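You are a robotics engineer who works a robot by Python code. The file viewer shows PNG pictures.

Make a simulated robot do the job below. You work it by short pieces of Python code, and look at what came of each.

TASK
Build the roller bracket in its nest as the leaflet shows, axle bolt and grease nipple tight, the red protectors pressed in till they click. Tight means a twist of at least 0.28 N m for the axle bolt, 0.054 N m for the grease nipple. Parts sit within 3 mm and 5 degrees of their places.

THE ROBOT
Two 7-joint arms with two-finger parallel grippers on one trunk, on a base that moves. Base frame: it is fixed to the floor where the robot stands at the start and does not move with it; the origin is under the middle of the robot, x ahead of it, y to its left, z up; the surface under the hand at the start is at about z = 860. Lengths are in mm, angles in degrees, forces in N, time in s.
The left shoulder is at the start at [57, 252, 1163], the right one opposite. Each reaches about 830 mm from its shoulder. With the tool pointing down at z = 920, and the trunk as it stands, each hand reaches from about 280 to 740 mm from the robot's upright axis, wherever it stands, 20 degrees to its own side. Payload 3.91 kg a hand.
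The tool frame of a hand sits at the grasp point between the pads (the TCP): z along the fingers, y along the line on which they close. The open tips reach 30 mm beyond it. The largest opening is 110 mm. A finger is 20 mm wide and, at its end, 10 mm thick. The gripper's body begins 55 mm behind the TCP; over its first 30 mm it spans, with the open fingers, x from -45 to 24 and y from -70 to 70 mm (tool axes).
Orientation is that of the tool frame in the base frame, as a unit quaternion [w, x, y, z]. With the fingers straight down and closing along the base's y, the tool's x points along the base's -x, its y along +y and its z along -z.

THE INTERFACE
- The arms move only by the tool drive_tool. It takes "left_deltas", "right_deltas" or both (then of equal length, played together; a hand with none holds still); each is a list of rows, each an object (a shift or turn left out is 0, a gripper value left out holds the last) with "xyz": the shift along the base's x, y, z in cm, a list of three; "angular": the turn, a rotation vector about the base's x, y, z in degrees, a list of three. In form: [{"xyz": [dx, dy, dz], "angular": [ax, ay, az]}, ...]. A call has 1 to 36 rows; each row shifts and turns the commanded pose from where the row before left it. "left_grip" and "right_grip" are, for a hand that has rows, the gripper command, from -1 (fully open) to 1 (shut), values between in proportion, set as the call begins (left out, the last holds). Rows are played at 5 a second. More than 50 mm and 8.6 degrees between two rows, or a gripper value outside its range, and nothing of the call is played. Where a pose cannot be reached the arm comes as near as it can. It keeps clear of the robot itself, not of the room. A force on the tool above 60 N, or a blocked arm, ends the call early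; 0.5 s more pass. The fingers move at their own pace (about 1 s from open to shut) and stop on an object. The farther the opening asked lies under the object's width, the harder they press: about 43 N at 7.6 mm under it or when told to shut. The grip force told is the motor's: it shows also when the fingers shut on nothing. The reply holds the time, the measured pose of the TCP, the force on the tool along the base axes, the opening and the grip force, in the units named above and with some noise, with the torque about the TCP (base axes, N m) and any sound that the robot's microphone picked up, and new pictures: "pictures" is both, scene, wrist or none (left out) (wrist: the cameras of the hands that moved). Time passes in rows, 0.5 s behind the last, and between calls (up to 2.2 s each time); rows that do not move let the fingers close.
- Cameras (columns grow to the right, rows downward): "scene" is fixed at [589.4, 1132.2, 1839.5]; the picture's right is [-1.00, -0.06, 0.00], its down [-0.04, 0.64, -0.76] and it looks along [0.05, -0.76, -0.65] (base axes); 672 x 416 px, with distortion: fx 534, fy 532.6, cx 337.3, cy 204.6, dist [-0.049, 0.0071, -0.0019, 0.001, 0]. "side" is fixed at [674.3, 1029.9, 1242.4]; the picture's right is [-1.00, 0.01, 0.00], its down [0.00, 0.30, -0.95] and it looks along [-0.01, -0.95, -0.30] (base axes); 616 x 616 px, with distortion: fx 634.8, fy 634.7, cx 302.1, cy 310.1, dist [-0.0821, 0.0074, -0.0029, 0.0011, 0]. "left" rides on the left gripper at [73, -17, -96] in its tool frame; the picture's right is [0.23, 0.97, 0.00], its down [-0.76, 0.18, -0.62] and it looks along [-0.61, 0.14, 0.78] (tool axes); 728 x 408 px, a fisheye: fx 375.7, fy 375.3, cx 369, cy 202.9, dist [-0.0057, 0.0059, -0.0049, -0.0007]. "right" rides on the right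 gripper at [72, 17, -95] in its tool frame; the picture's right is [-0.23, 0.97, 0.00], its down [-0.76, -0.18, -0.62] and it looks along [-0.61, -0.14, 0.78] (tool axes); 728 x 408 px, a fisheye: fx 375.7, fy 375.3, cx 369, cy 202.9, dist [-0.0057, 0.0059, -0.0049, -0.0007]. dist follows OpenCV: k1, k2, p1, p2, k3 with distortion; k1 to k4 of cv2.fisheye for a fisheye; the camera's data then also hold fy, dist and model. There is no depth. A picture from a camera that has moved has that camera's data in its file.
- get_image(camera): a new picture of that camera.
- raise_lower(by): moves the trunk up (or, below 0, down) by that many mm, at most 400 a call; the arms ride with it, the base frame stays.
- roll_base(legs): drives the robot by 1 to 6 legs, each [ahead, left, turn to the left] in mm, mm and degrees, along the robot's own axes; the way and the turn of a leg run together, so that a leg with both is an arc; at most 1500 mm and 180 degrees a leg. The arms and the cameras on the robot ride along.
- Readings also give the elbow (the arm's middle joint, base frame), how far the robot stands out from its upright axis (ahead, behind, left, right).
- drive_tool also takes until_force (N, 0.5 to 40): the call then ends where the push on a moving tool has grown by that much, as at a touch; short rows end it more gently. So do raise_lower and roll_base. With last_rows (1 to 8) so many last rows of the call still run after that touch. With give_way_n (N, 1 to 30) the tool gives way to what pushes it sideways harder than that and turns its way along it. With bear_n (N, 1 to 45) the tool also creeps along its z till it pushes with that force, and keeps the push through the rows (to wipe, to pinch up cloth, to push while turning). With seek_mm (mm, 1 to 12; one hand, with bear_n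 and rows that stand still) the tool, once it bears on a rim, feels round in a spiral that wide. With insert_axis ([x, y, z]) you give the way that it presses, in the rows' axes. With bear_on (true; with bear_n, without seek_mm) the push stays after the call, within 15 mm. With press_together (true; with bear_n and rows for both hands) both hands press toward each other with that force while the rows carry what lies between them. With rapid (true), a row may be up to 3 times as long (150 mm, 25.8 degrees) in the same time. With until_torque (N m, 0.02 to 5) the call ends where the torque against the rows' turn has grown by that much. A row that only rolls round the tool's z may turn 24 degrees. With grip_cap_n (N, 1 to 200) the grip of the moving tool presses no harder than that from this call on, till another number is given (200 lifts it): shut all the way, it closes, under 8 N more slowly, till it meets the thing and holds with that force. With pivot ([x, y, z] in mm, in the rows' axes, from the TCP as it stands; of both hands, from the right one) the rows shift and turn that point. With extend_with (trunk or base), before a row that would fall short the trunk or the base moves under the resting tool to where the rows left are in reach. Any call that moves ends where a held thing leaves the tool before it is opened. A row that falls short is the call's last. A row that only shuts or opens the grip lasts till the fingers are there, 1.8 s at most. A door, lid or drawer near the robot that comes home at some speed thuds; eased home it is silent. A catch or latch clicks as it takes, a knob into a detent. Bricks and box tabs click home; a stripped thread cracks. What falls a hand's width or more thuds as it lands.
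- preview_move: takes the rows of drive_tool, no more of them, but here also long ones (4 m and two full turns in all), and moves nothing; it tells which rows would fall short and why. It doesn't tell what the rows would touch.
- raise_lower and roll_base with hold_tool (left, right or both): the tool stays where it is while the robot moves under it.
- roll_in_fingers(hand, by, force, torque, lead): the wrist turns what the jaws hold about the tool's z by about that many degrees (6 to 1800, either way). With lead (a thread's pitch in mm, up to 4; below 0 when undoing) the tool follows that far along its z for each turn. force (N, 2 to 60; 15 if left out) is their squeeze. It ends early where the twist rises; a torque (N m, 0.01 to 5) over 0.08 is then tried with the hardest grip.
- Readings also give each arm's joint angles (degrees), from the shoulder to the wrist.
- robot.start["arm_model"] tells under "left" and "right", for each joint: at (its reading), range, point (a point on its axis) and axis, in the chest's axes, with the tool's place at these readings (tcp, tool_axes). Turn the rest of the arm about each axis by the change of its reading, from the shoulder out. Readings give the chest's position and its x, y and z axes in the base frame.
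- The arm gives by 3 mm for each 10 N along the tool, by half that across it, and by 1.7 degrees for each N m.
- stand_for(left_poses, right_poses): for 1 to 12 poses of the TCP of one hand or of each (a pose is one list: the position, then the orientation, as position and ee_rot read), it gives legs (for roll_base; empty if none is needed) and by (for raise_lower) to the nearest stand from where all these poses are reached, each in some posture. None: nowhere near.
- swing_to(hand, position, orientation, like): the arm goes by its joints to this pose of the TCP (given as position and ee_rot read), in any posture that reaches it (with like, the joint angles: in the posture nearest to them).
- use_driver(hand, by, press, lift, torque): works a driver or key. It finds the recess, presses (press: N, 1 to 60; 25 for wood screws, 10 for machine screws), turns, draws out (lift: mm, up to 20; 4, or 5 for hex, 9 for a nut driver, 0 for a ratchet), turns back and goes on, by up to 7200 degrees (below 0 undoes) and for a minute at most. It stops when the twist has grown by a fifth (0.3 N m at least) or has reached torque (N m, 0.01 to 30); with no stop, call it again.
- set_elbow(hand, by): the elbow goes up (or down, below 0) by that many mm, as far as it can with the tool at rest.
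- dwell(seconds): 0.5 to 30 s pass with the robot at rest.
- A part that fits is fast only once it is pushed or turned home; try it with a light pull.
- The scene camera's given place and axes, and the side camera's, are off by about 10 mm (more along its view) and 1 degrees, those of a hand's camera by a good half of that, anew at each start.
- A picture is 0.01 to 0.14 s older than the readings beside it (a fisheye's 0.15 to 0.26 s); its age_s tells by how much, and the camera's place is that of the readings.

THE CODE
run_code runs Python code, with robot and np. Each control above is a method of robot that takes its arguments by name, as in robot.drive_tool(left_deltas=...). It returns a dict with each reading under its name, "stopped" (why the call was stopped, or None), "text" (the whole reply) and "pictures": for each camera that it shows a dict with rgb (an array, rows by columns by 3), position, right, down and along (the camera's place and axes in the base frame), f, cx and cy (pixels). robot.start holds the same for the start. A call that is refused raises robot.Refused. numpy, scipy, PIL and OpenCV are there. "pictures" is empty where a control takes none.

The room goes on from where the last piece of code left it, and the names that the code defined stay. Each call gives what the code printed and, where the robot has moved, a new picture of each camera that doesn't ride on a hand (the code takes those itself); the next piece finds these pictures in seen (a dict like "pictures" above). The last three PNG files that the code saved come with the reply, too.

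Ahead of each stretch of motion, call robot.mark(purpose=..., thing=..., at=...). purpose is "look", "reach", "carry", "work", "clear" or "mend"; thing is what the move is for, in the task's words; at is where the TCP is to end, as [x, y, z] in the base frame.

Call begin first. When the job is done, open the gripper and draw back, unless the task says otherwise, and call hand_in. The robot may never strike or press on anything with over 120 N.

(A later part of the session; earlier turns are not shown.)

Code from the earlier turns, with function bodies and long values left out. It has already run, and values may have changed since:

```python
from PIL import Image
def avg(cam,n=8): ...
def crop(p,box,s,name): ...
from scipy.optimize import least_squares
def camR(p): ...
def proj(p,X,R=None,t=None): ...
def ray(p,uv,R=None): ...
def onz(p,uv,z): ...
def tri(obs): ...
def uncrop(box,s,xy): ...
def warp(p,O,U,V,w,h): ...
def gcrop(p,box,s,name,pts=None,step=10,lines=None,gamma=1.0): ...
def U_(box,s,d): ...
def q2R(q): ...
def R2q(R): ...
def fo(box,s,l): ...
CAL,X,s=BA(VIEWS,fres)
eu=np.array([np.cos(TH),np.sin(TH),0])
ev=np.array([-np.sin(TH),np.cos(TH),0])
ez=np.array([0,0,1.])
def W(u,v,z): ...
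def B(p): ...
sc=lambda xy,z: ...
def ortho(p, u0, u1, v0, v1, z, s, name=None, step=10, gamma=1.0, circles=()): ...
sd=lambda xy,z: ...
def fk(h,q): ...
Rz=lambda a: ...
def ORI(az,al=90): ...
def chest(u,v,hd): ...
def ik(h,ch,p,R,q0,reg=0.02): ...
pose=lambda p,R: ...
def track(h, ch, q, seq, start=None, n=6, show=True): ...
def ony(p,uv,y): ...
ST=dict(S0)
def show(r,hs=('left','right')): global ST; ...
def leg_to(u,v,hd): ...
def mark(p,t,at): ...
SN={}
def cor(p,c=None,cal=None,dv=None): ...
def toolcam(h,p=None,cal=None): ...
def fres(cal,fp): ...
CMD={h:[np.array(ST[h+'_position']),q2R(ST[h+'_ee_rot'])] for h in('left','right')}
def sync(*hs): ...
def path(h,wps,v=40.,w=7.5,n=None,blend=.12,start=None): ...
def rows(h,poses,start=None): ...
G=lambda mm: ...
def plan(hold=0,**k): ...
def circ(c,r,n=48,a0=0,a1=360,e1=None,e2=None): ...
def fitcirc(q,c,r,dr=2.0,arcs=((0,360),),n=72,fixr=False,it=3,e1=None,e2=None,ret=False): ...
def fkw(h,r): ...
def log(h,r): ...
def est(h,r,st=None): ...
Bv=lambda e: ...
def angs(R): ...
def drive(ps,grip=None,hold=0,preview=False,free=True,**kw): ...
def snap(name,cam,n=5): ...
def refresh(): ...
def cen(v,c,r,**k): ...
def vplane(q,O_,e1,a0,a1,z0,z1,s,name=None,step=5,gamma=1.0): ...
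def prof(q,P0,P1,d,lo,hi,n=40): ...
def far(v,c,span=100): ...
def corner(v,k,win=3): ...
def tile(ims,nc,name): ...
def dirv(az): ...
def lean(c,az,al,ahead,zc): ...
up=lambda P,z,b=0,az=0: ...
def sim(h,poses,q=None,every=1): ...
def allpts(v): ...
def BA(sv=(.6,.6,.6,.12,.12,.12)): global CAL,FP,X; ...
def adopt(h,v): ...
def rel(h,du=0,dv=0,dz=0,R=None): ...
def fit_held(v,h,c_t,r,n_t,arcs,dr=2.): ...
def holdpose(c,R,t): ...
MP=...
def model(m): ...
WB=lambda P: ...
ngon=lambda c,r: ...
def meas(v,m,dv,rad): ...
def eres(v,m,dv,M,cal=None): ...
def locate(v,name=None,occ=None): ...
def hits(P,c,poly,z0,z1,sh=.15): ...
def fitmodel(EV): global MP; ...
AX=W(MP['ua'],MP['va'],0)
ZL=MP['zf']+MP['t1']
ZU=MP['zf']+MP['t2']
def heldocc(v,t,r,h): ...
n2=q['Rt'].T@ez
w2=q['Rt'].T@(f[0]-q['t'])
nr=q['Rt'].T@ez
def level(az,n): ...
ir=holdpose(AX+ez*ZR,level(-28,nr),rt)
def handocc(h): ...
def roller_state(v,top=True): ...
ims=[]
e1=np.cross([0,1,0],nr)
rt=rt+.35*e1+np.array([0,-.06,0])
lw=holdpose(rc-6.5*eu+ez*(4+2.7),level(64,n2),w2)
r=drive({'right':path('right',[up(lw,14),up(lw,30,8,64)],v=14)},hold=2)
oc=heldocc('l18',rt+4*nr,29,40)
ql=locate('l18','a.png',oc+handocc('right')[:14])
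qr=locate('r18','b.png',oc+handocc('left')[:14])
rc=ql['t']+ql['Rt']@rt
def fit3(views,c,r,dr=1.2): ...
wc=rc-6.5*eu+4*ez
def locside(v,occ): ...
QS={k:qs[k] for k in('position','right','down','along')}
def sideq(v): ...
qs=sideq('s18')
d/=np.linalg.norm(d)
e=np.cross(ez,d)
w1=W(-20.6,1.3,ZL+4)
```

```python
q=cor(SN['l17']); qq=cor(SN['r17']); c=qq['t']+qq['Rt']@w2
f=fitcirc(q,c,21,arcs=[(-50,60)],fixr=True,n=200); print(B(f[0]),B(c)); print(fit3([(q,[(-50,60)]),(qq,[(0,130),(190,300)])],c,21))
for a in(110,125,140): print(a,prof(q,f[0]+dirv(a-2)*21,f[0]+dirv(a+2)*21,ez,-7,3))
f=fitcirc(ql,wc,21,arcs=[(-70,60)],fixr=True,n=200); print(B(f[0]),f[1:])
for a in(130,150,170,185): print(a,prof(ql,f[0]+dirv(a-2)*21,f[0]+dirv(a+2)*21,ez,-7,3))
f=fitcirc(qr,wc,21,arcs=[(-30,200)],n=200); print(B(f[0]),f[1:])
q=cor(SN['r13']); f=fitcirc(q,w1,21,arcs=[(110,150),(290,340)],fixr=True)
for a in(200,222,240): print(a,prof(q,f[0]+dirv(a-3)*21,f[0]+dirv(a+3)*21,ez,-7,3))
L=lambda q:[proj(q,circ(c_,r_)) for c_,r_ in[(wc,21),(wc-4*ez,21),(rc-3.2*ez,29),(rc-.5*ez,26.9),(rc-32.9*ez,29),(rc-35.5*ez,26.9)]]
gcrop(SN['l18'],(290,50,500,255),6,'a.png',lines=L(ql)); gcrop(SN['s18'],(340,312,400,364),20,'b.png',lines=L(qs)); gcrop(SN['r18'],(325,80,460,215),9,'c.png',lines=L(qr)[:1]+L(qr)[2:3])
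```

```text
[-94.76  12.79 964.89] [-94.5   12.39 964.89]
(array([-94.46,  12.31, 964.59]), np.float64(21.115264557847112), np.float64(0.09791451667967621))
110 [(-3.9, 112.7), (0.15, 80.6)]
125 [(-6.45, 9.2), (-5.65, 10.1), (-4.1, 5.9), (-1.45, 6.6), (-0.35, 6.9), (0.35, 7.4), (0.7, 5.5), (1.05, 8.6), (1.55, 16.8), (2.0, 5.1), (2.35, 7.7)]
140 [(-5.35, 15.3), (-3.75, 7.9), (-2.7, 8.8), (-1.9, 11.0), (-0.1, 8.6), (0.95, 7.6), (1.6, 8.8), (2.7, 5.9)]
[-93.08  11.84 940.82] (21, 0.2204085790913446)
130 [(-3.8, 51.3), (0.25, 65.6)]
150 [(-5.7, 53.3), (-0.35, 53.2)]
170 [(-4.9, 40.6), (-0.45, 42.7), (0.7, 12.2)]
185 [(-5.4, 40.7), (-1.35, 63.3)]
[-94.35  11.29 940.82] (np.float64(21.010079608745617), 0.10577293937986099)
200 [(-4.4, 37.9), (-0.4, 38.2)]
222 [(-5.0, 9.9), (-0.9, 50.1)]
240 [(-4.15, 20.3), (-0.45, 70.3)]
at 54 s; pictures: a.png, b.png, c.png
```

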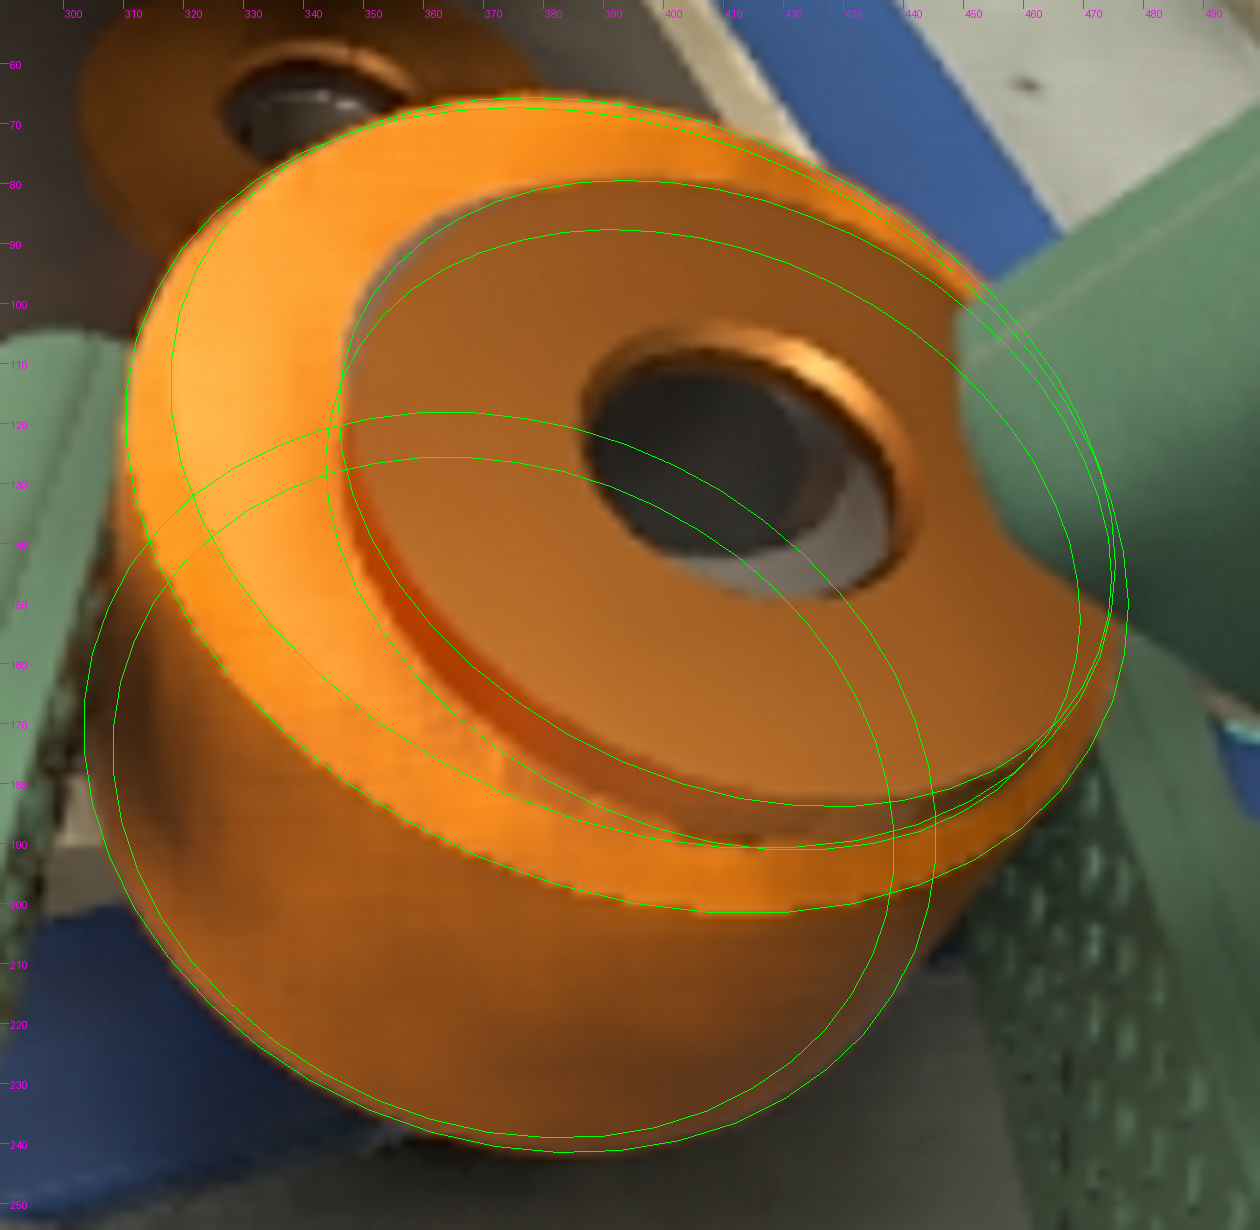

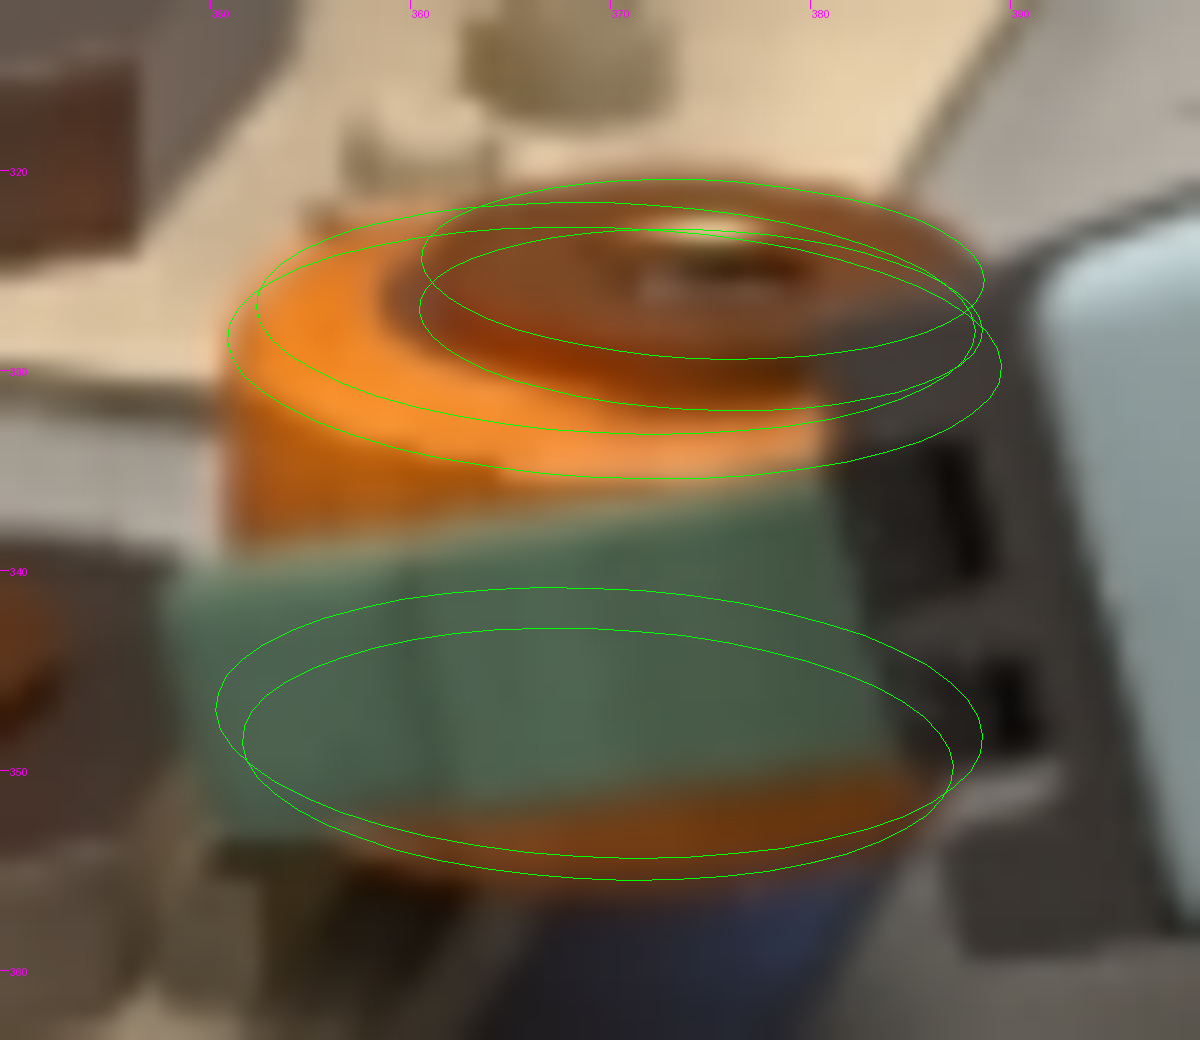

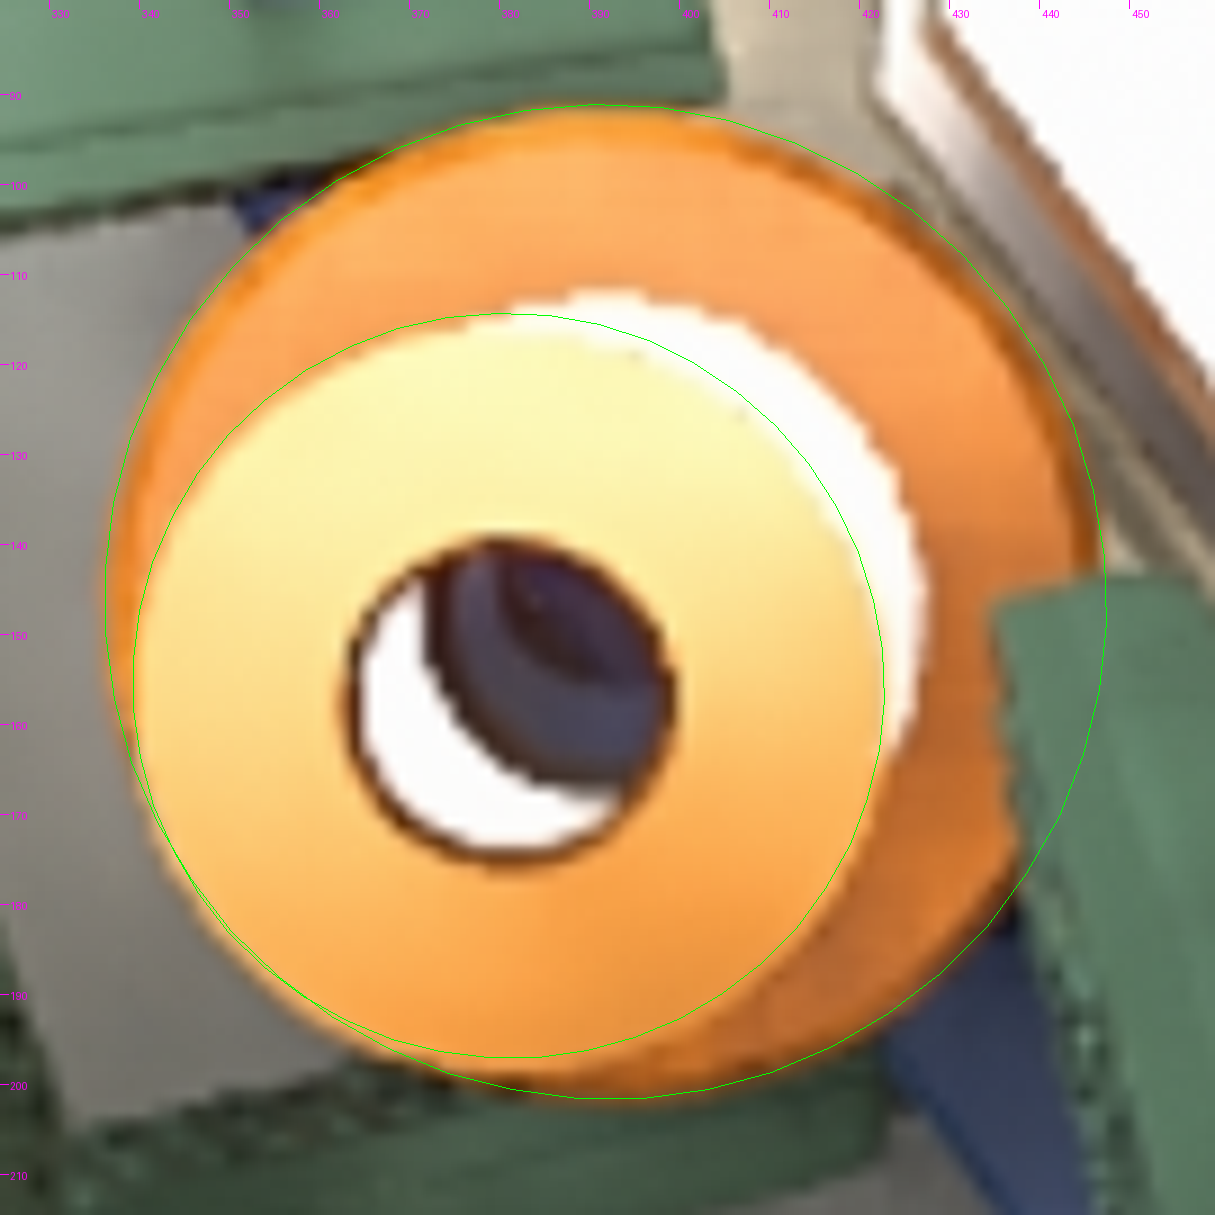

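```python
CMD['right']=list(est('right',ST)); adopt('left','l18')
gb=(X['blk']*[1,1,0]-6.6*eu+ez*(874.6+30),ORI(0))
pr=path('right',[(W(-95,-120,1000),ORI(48,72)),(W(-45,-340,965),ORI(8,88)),up(gb,30)],v=36,w=7)
mark('reach','black washer',gb[0])
r=drive({'right':pr},grip={'right':44},hold=2)
mark('carry','roller',ir[0])
R=level(-28,nr); print(angs(R),angs(CMD['left'][1]))
RT=lambda d,z:holdpose(AX-d*eu+(d/66*10.6+.1)*ev+ez*z,R,rt)
r=drive({'left':path('left',[RT(58,936.35),RT(43,936.35)],v=4.5)},hold=2,free=False,until_force=3)
snap('l19','left'); snap('s19','side'); snap('r19','right')
ql=locate('l19','a.png',heldocc('l19',rt+4*nr,29,40)); print('roller',B(ql['t']+ql['Rt']@rt))
gcrop(SN['s19'],(280,280,420,390),10,'c.png',gamma=.7,lines=[proj(sideq('s19'),circ(w1,21))]); gcrop(SN['r19'],(0,0,728,408),2,'b.png',step=50,pts=allpts('r19'))
```

```text
t 56.9 stopped: None
  right [ -31.83 -382.19  936.3 ] az -0.23 al 90.06 roll -0.34 F [-0.76  0.37 -0.8 ] M [-0.02  0.03  0.02] gap 43.8 0.1 q [  87.   51.  -55.   88. -108.  102.   31.]
  > left_mean force: [-0.24, -0.25, -3.35]
  > right_mean force: [0.03, -0.51, -0.07]
  > right joints allow a turn about the tool's z of: [140.0, -200.0]
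  est [ -31.98 -382.53  936.13] [-0.23 90.06 -0.27] est-cmd [ 1.26 -0.45  1.53] [ 0.28 -0.03 -0.23]
[-28.    21.39  -0.24] [-28.02  21.49  -0.12]
t 59.4 stopped: None
  left [-80.83  17.53 922.4 ] az -27.96 al 21.57 roll -0.14 F [ 1.01  0.45 -3.6 ] M [-0.01  0.05 -0.02] gap 55.8 25.9 q [ 102.   33. -111.  123.   -8.  -63.  -82.]
  > left_mean force: [-0.19, 0.08, -3.37]
  > right_mean force: [-0.26, 0.23, -0.02]
  > left joints allow a turn about the tool's z of: [130.0, -280.0]
  est [-82.15  17.1  922.56] [-28.05  21.59  -0.15] est-cmd [-0.89 -0.4   0.17] [ 0.09  0.21 -0.05]
l19 dv [0.84 1.23 0.72] [-0.01  0.02  0.03] n 131 med 0.23 tcp [-81.32  18.33 923.29] [-28.04  21.53  -0.11]
roller [-64.04   8.98 937.19]
at 59 s; pictures: scene, side, a.png, c.png, b.png
```

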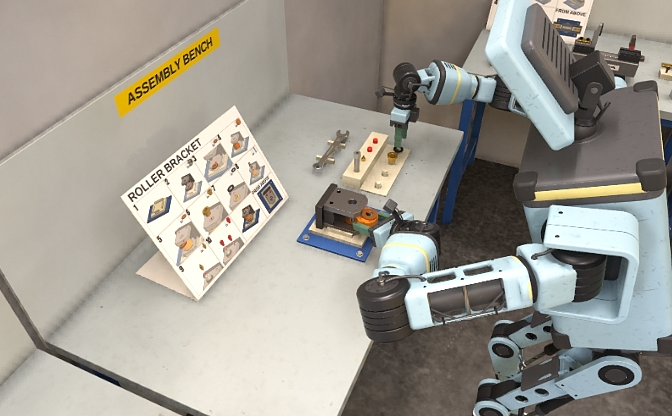

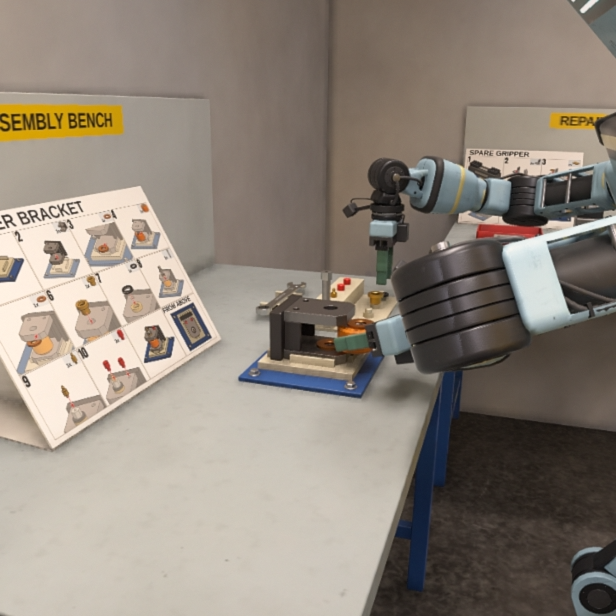

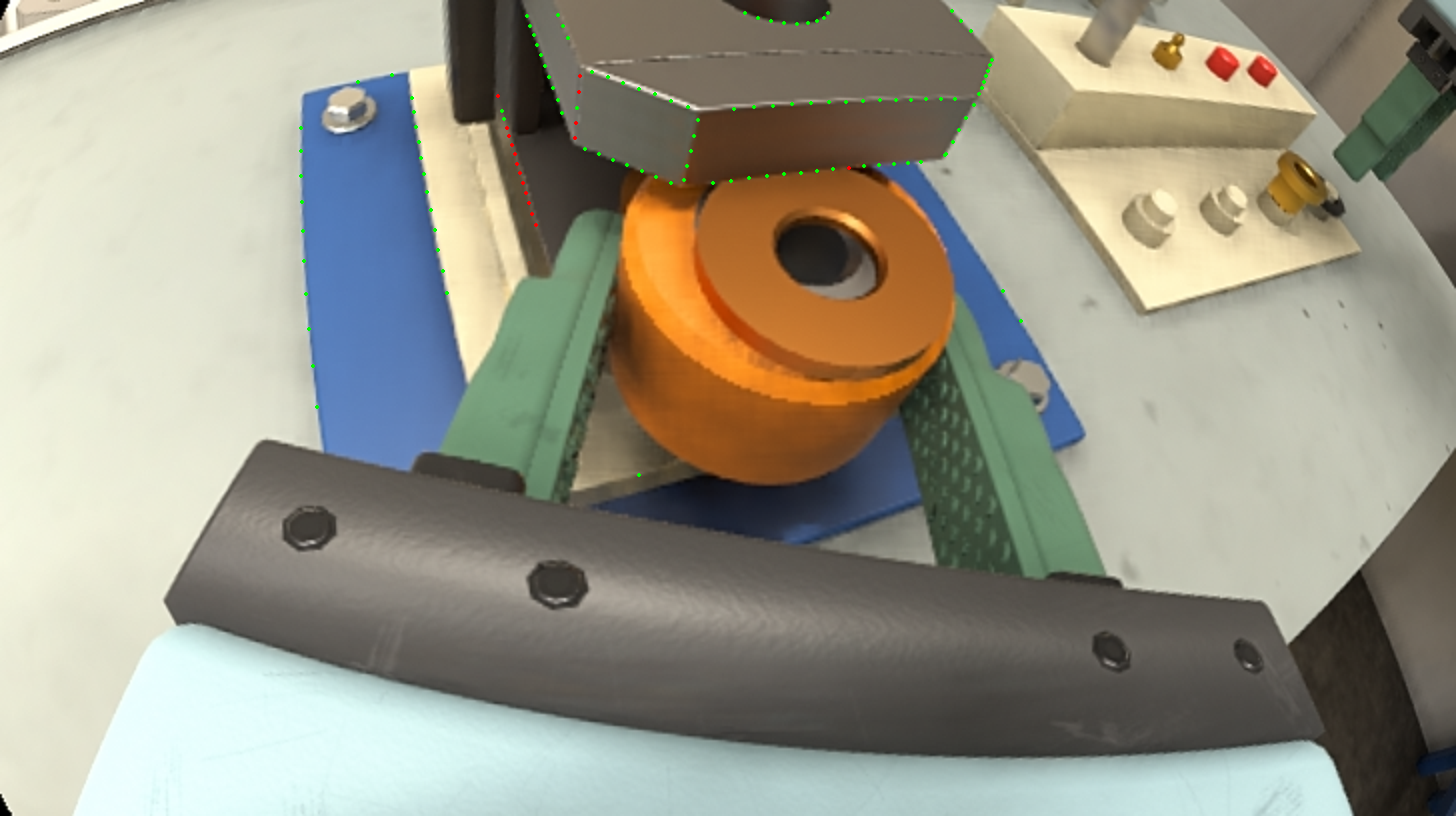

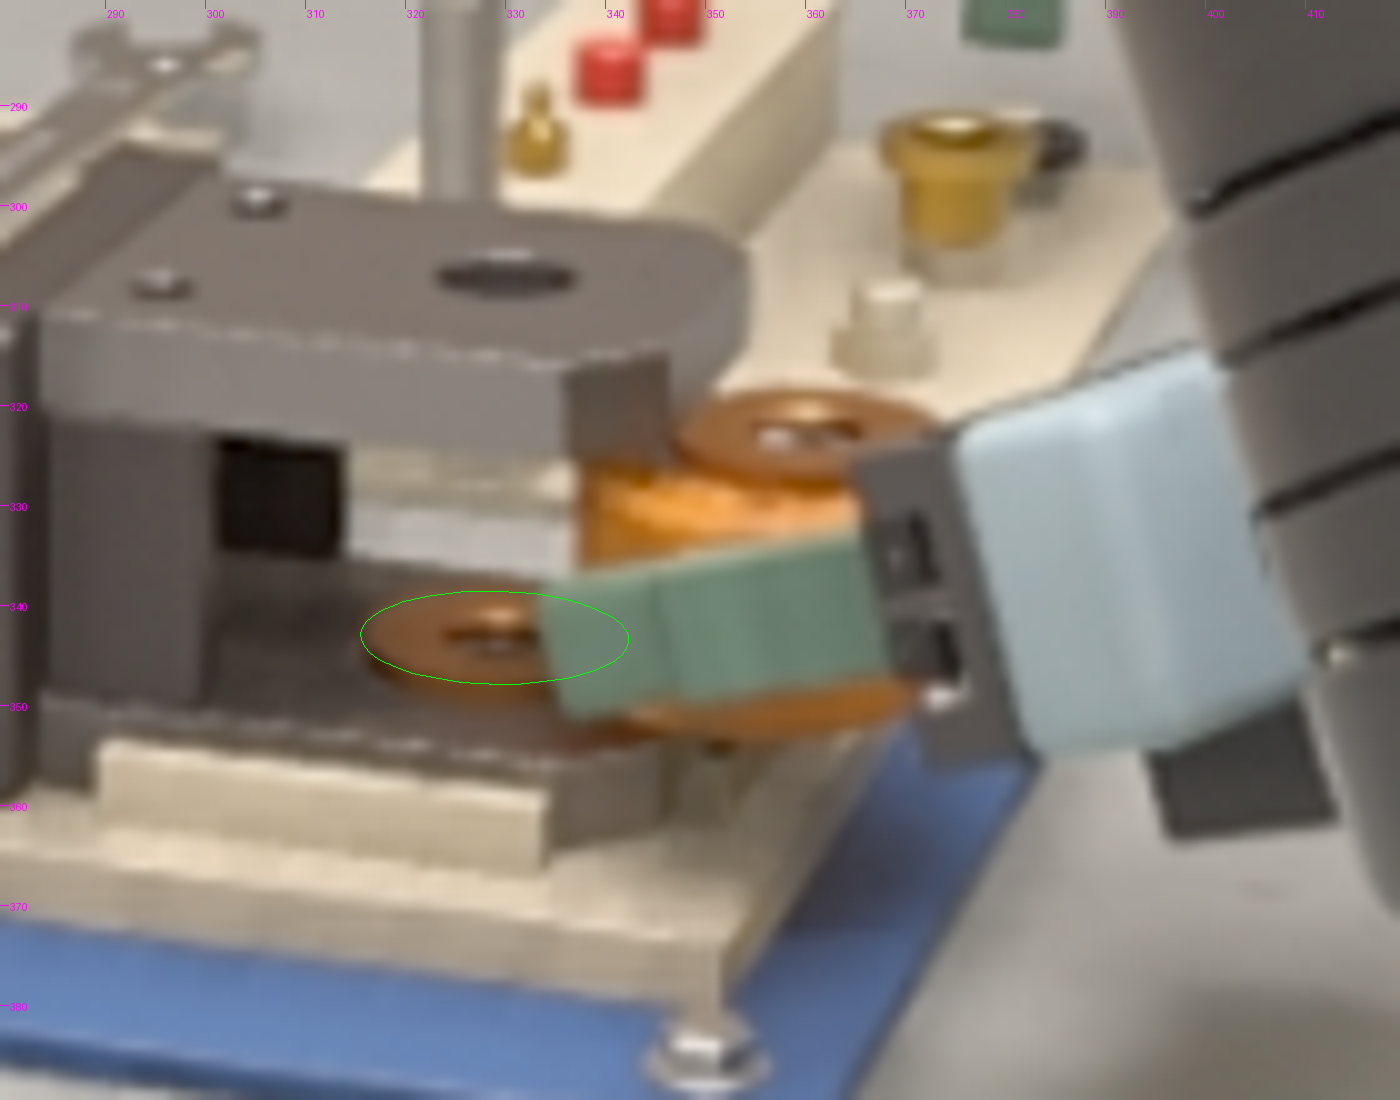

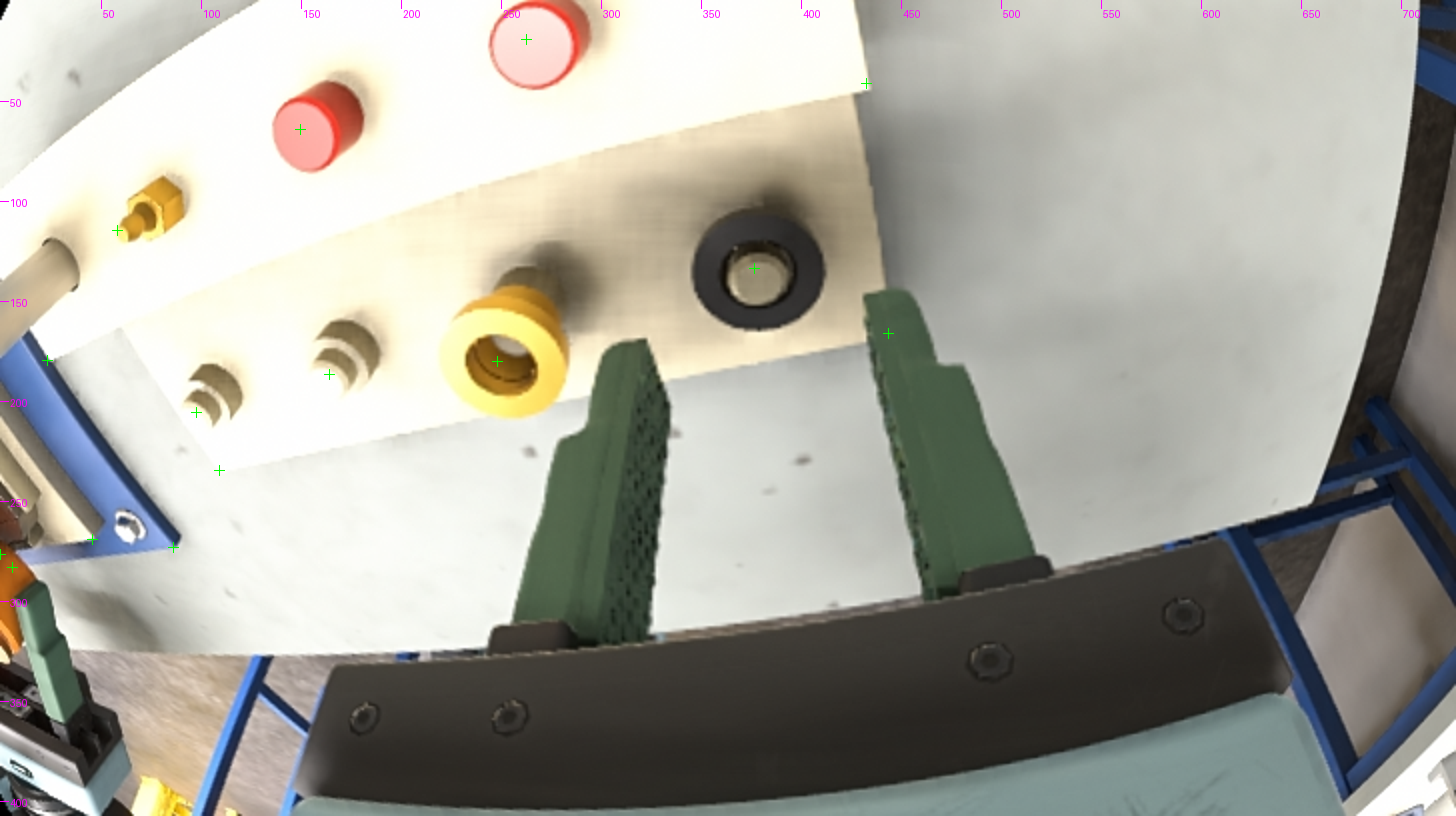

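```python
adopt('left','l19')
r=drive({'left':path('left',[RT(0,937.1)],v=4.5)},hold=2,free=False,until_force=4)
snap('l20','left'); snap('s20','side')
ql=locate('l20','a.png',heldocc('l20',rt+4*nr,29,40)); rc=ql['t']+ql['Rt']@rt; print('roller',B(rc),B(AX)); roller_state('l20',False)
qs=sideq('s20')
gcrop(SN['s20'],(290,295,380,375),14,'c.png',gamma=.6,lines=[proj(qs,circ(w1-4*ez,21))])
```

```text
t 62.4 stopped: None
  left [-38.78   9.06 923.3 ] az -28.00 al 20.95 roll -0.14 F [-0.66 -0.54 -2.8 ] M [-0.    0.06 -0.02] gap 55.8 26.0 q [ 103.   31. -110.  115.   -6.  -57.  -82.]
  > left_mean force: [-0.23, -0.3, -3.16]
  > right_mean force: [0.17, 0.19, -0.46]
  > left joints allow a turn about the tool's z of: [130.0, -270.0]
  est [-38.68  10.13 923.35] [-27.91  20.98  -0.27] est-cmd [-0.42 -0.46  0.21] [-0.29 -0.3   0.08]
l20 dv [-0.83  0.05 -0.48] [0.02 0.05 0.03] n 160 med 0.22 tcp [-39.51  10.19 922.87] [-27.94  20.93  -0.19]
roller [-22.36   0.92 936.98] [-21.03   1.15   0.  ]
l20 [[-3.3, -1.03, -0.17, 0.43], [-32.9, 0.04, -0.03, 0.1]]
at 62 s; pictures: scene, side, a.png, c.png
```

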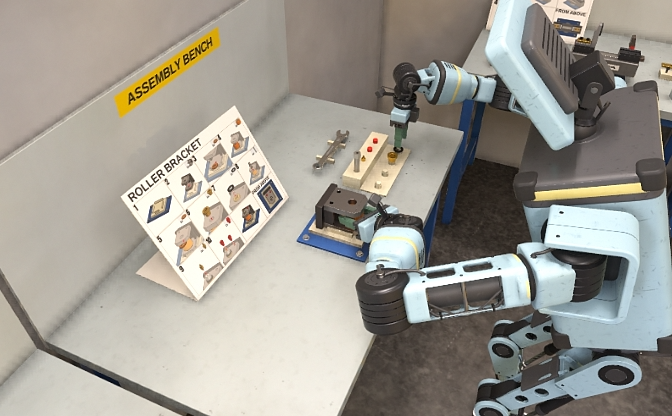

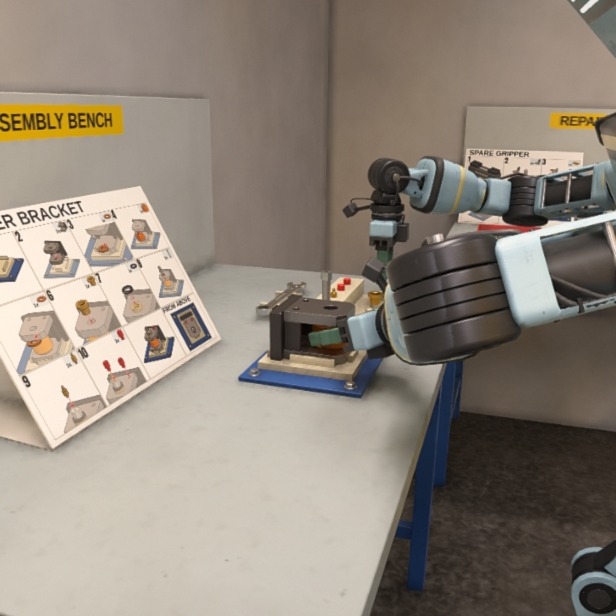

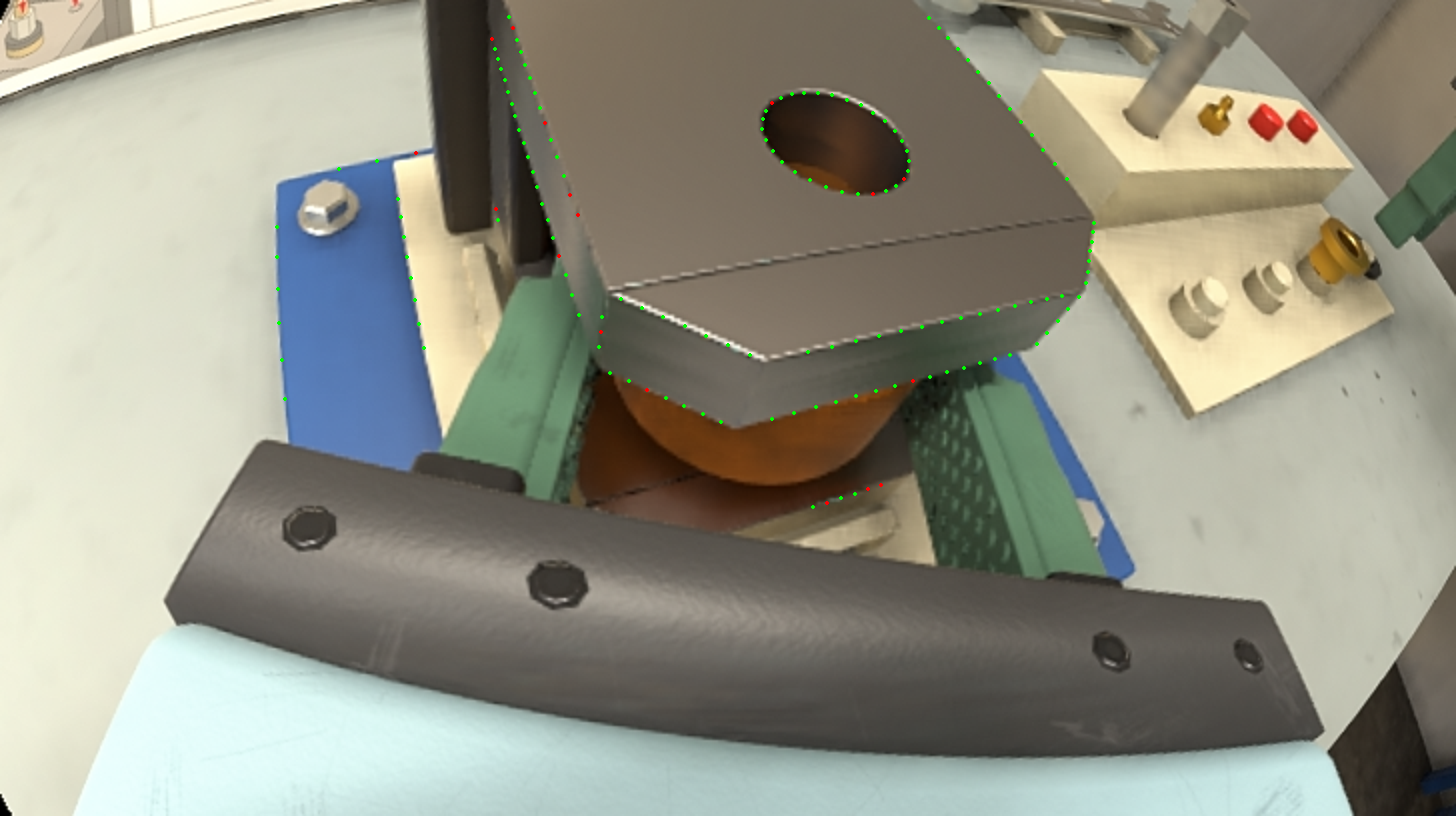

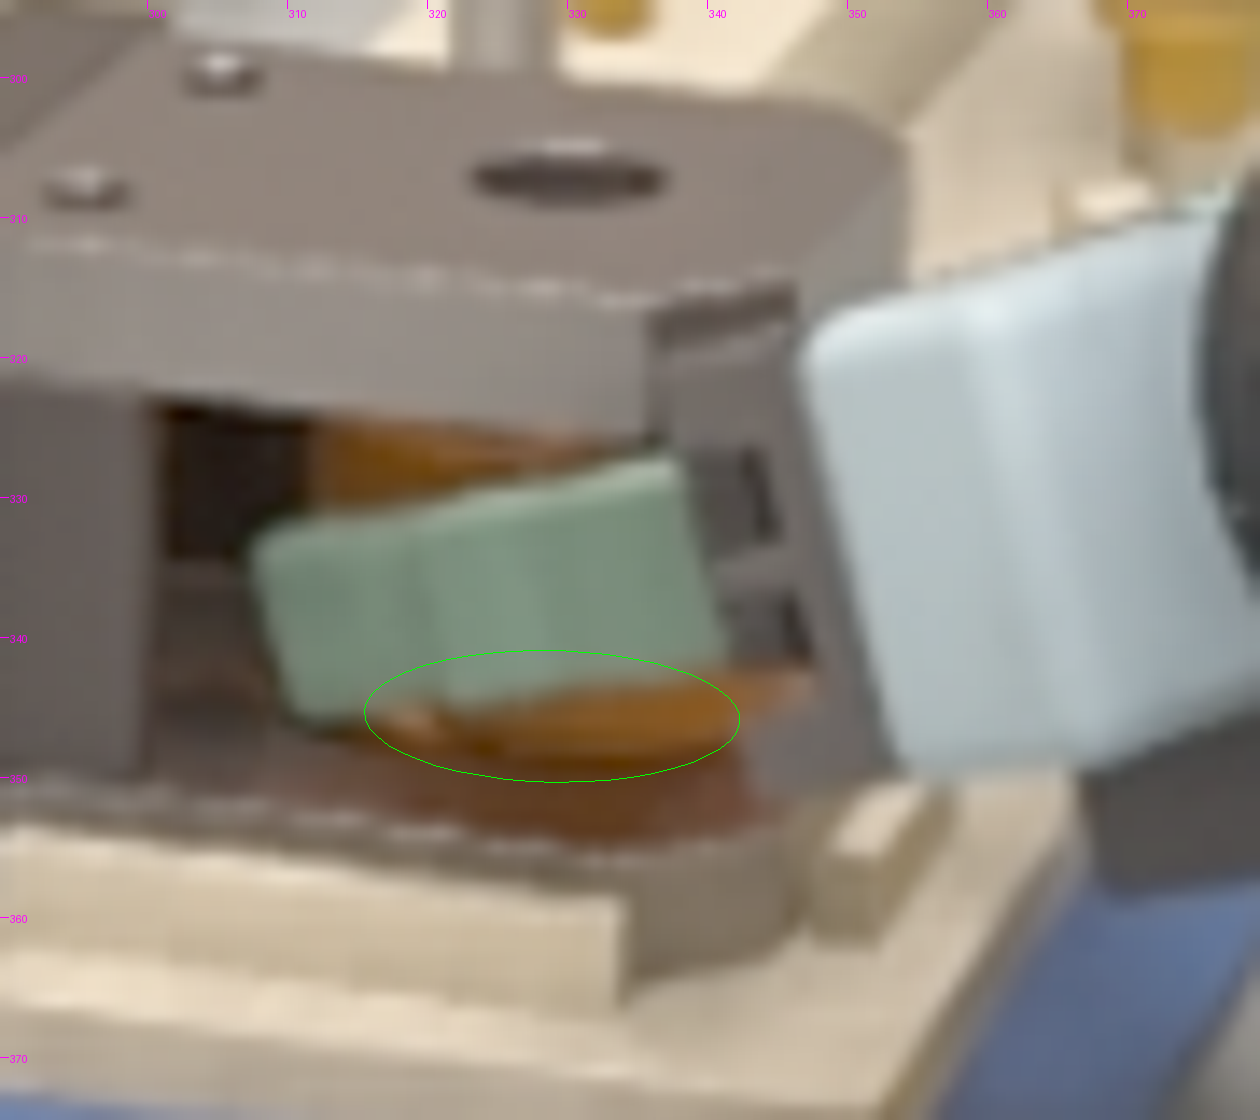

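```python
r=drive({'left':[rel('left',1.15,.3,-.3)]},hold=2,free=False)
snap('l21','left'); ql=locate('l21',None,heldocc('l21',rt+4*nr,29,40)); rc=ql['t']+ql['Rt']@(rt-18*nr); print('roller mid',B(rc),B(AX))
e=B(AX)-B(rc)
if np.hypot(*e[:2])<1.0:
    r=drive({'left':[rel('left',.6*e[0],.6*e[1],-.2),rel('left',.6*e[0],.6*e[1],-1.7)]},hold=2,free=False)
    snap('l22','left'); ql=locate('l22',None,heldocc('l22',rt+4*nr,29,40)); rc=ql['t']+ql['Rt']@(rt-18*nr); print('roller mid',B(rc),B(AX)); roller_state('l22',False)
```

```text
t 63.1 stopped: None
  left [-38.48   9.69 921.4 ] az -27.97 al 20.86 roll -0.18 F [-0.12 -0.25 -1.8 ] M [ 0.04  0.04 -0.01] gap 55.8 25.8 q [ 103.   31. -109.  114.   -6.  -56.  -82.]
  > left_mean force: [-0.06, -0.36, -2.34]
  > right_mean force: [-0.12, 0.01, -0.05]
  > left joints allow a turn about the tool's z of: [130.0, -270.0]
  est [-37.8    9.39 923.14] [-28.    20.89  -0.14] est-cmd [-0.69 -1.5   0.3 ] [-0.43 -0.26 -0.  ]
l21 dv [-0.34  0.99 -0.39] [ 0.04 -0.    0.04] n 159 med 0.19 tcp [-38.14  10.38 922.75] [-27.96  20.91  -0.16]
roller mid [-20.88   1.03 918.87] [-21.03   1.15   0.  ]
t 64.0 stopped: None
  left [-38.76   9.59 921.3 ] az -27.85 al 20.93 roll -0.35 F [2.18 0.43 2.4 ] M [ 0.08 -0.07  0.02] gap 55.8 25.8 q [ 103.   31. -109.  114.   -7.  -57.  -82.]
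  > left_mean force: [1.67, 0.57, 1.87]
  > right_mean force: [0.13, 0.66, -0.13]
  > left joints allow a turn about the tool's z of: [130.0, -270.0]
  est [-37.67   9.98 923.41] [-27.85  20.61  -0.37] est-cmd [-0.47 -0.99  2.26] [-0.48 -0.62  0.14]
l22 dv [-0.7   0.34 -0.74] [0.05 0.02 0.03] n 158 med 0.21 tcp [-38.36  10.32 922.67] [-27.9   20.64  -0.3 ]
roller mid [-21.07   0.98 918.88] [-21.03   1.15   0.  ]
l22 [[-3.3, -0.22, 0.61, 0.47], [-32.9, 0.04, -0.03, 0.09]]
at 64 s; pictures: scene, side
```

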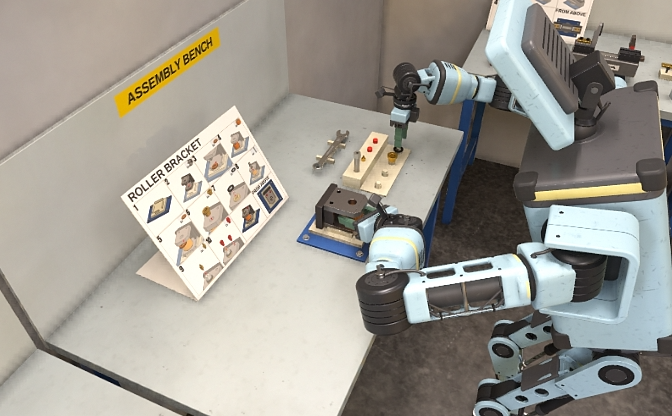

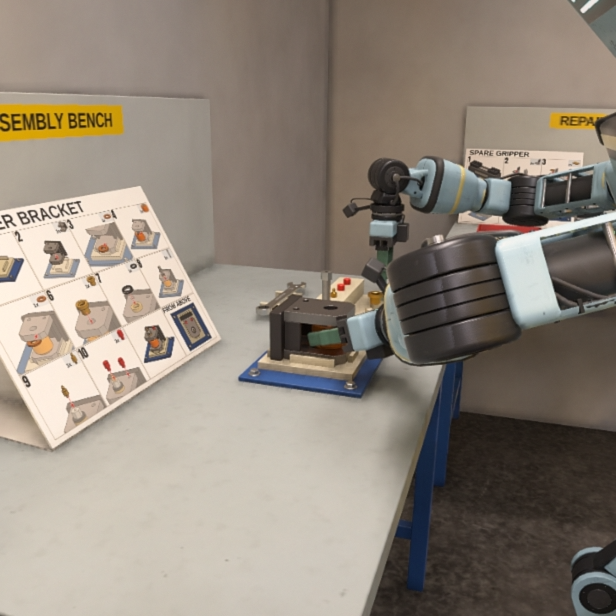

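```python
p0=CMD['left']; mark('clear','roller',up(p0,0,75,-28)[0])
r=drive({'left':[rel('left',0,0,.4)]},grip={'left':64},hold=3,free=False)
p0=CMD['left']
r=drive({'left':path('left',[up(p0,0,75,-28)],v=14)},hold=2)
snap('l23','left'); snap('s23','side'); snap('r23','right'); RO=[(ngon(B(AX),31),ZL,ZU)]
ql=locate('l23','a.png',RO); qs=sideq('s23')
f=fitcirc(ql,AX+ez*(936.8-32.9),29,arcs=[(100,210)],fixr=True,n=200); print(B(f[0]),f[1:])
gcrop(SN['s23'],(290,295,380,375),14,'c.png',gamma=.6,lines=[proj(qs,circ(AX+ez*ZL,21))]); gcrop(SN['l23'],(260,0,440,140),8,'b.png',gamma=.6,lines=[proj(ql,circ(AX+ez*ZL,21))])
```

```text
t 66.0 stopped: None
  left [-37.5    7.49 920.7 ] az -27.88 al 20.81 roll -0.30 F [-0.2   0.88 -0.9 ] M [ 0.01 -0.01  0.02] gap 63.9 0.0 q [ 103.   31. -109.  114.   -6.  -57.  -82.]
  > left_mean force: [-0.03, -0.2, -0.35]
  > right_mean force: [0.13, 0.16, -0.17]
  > left joints allow a turn about the tool's z of: [130.0, -260.0]
  est [-37.64   8.63 921.02] [-27.95  20.85  -0.26] est-cmd [-0.44 -2.33 -0.53] [-0.38 -0.38  0.05]
t 67.9 stopped: None
  left [-102.95   43.97  920.9 ] az -28.01 al 20.78 roll -0.39 F [ 0.03  0.22 -0.7 ] M [ 0.01  0.   -0.02] gap 63.9 0.1 q [ 100.   39. -112.  129.  -12.  -64.  -83.]
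  > left_mean force: [-0.33, 0.11, -0.18]
  > right_mean force: [0.08, 0.1, -0.16]
  > left joints allow a turn about the tool's z of: [120.0, -300.0]
  est [-104.78   43.74  921.67] [-28.03  20.85  -0.32] est-cmd [-1.36 -2.44  0.13] [-0.34 -0.43 -0.03]
l23 dv [-0.52  1.14  0.25] [-0.01  0.06  0.04] n 157 med 0.35 tcp [-105.3    44.88  921.92] [-27.98  20.85  -0.24]
[-21.95   2.04 903.9 ] (29, 0.25584615085273654)
at 68 s; pictures: scene, side, a.png, c.png, b.png
```

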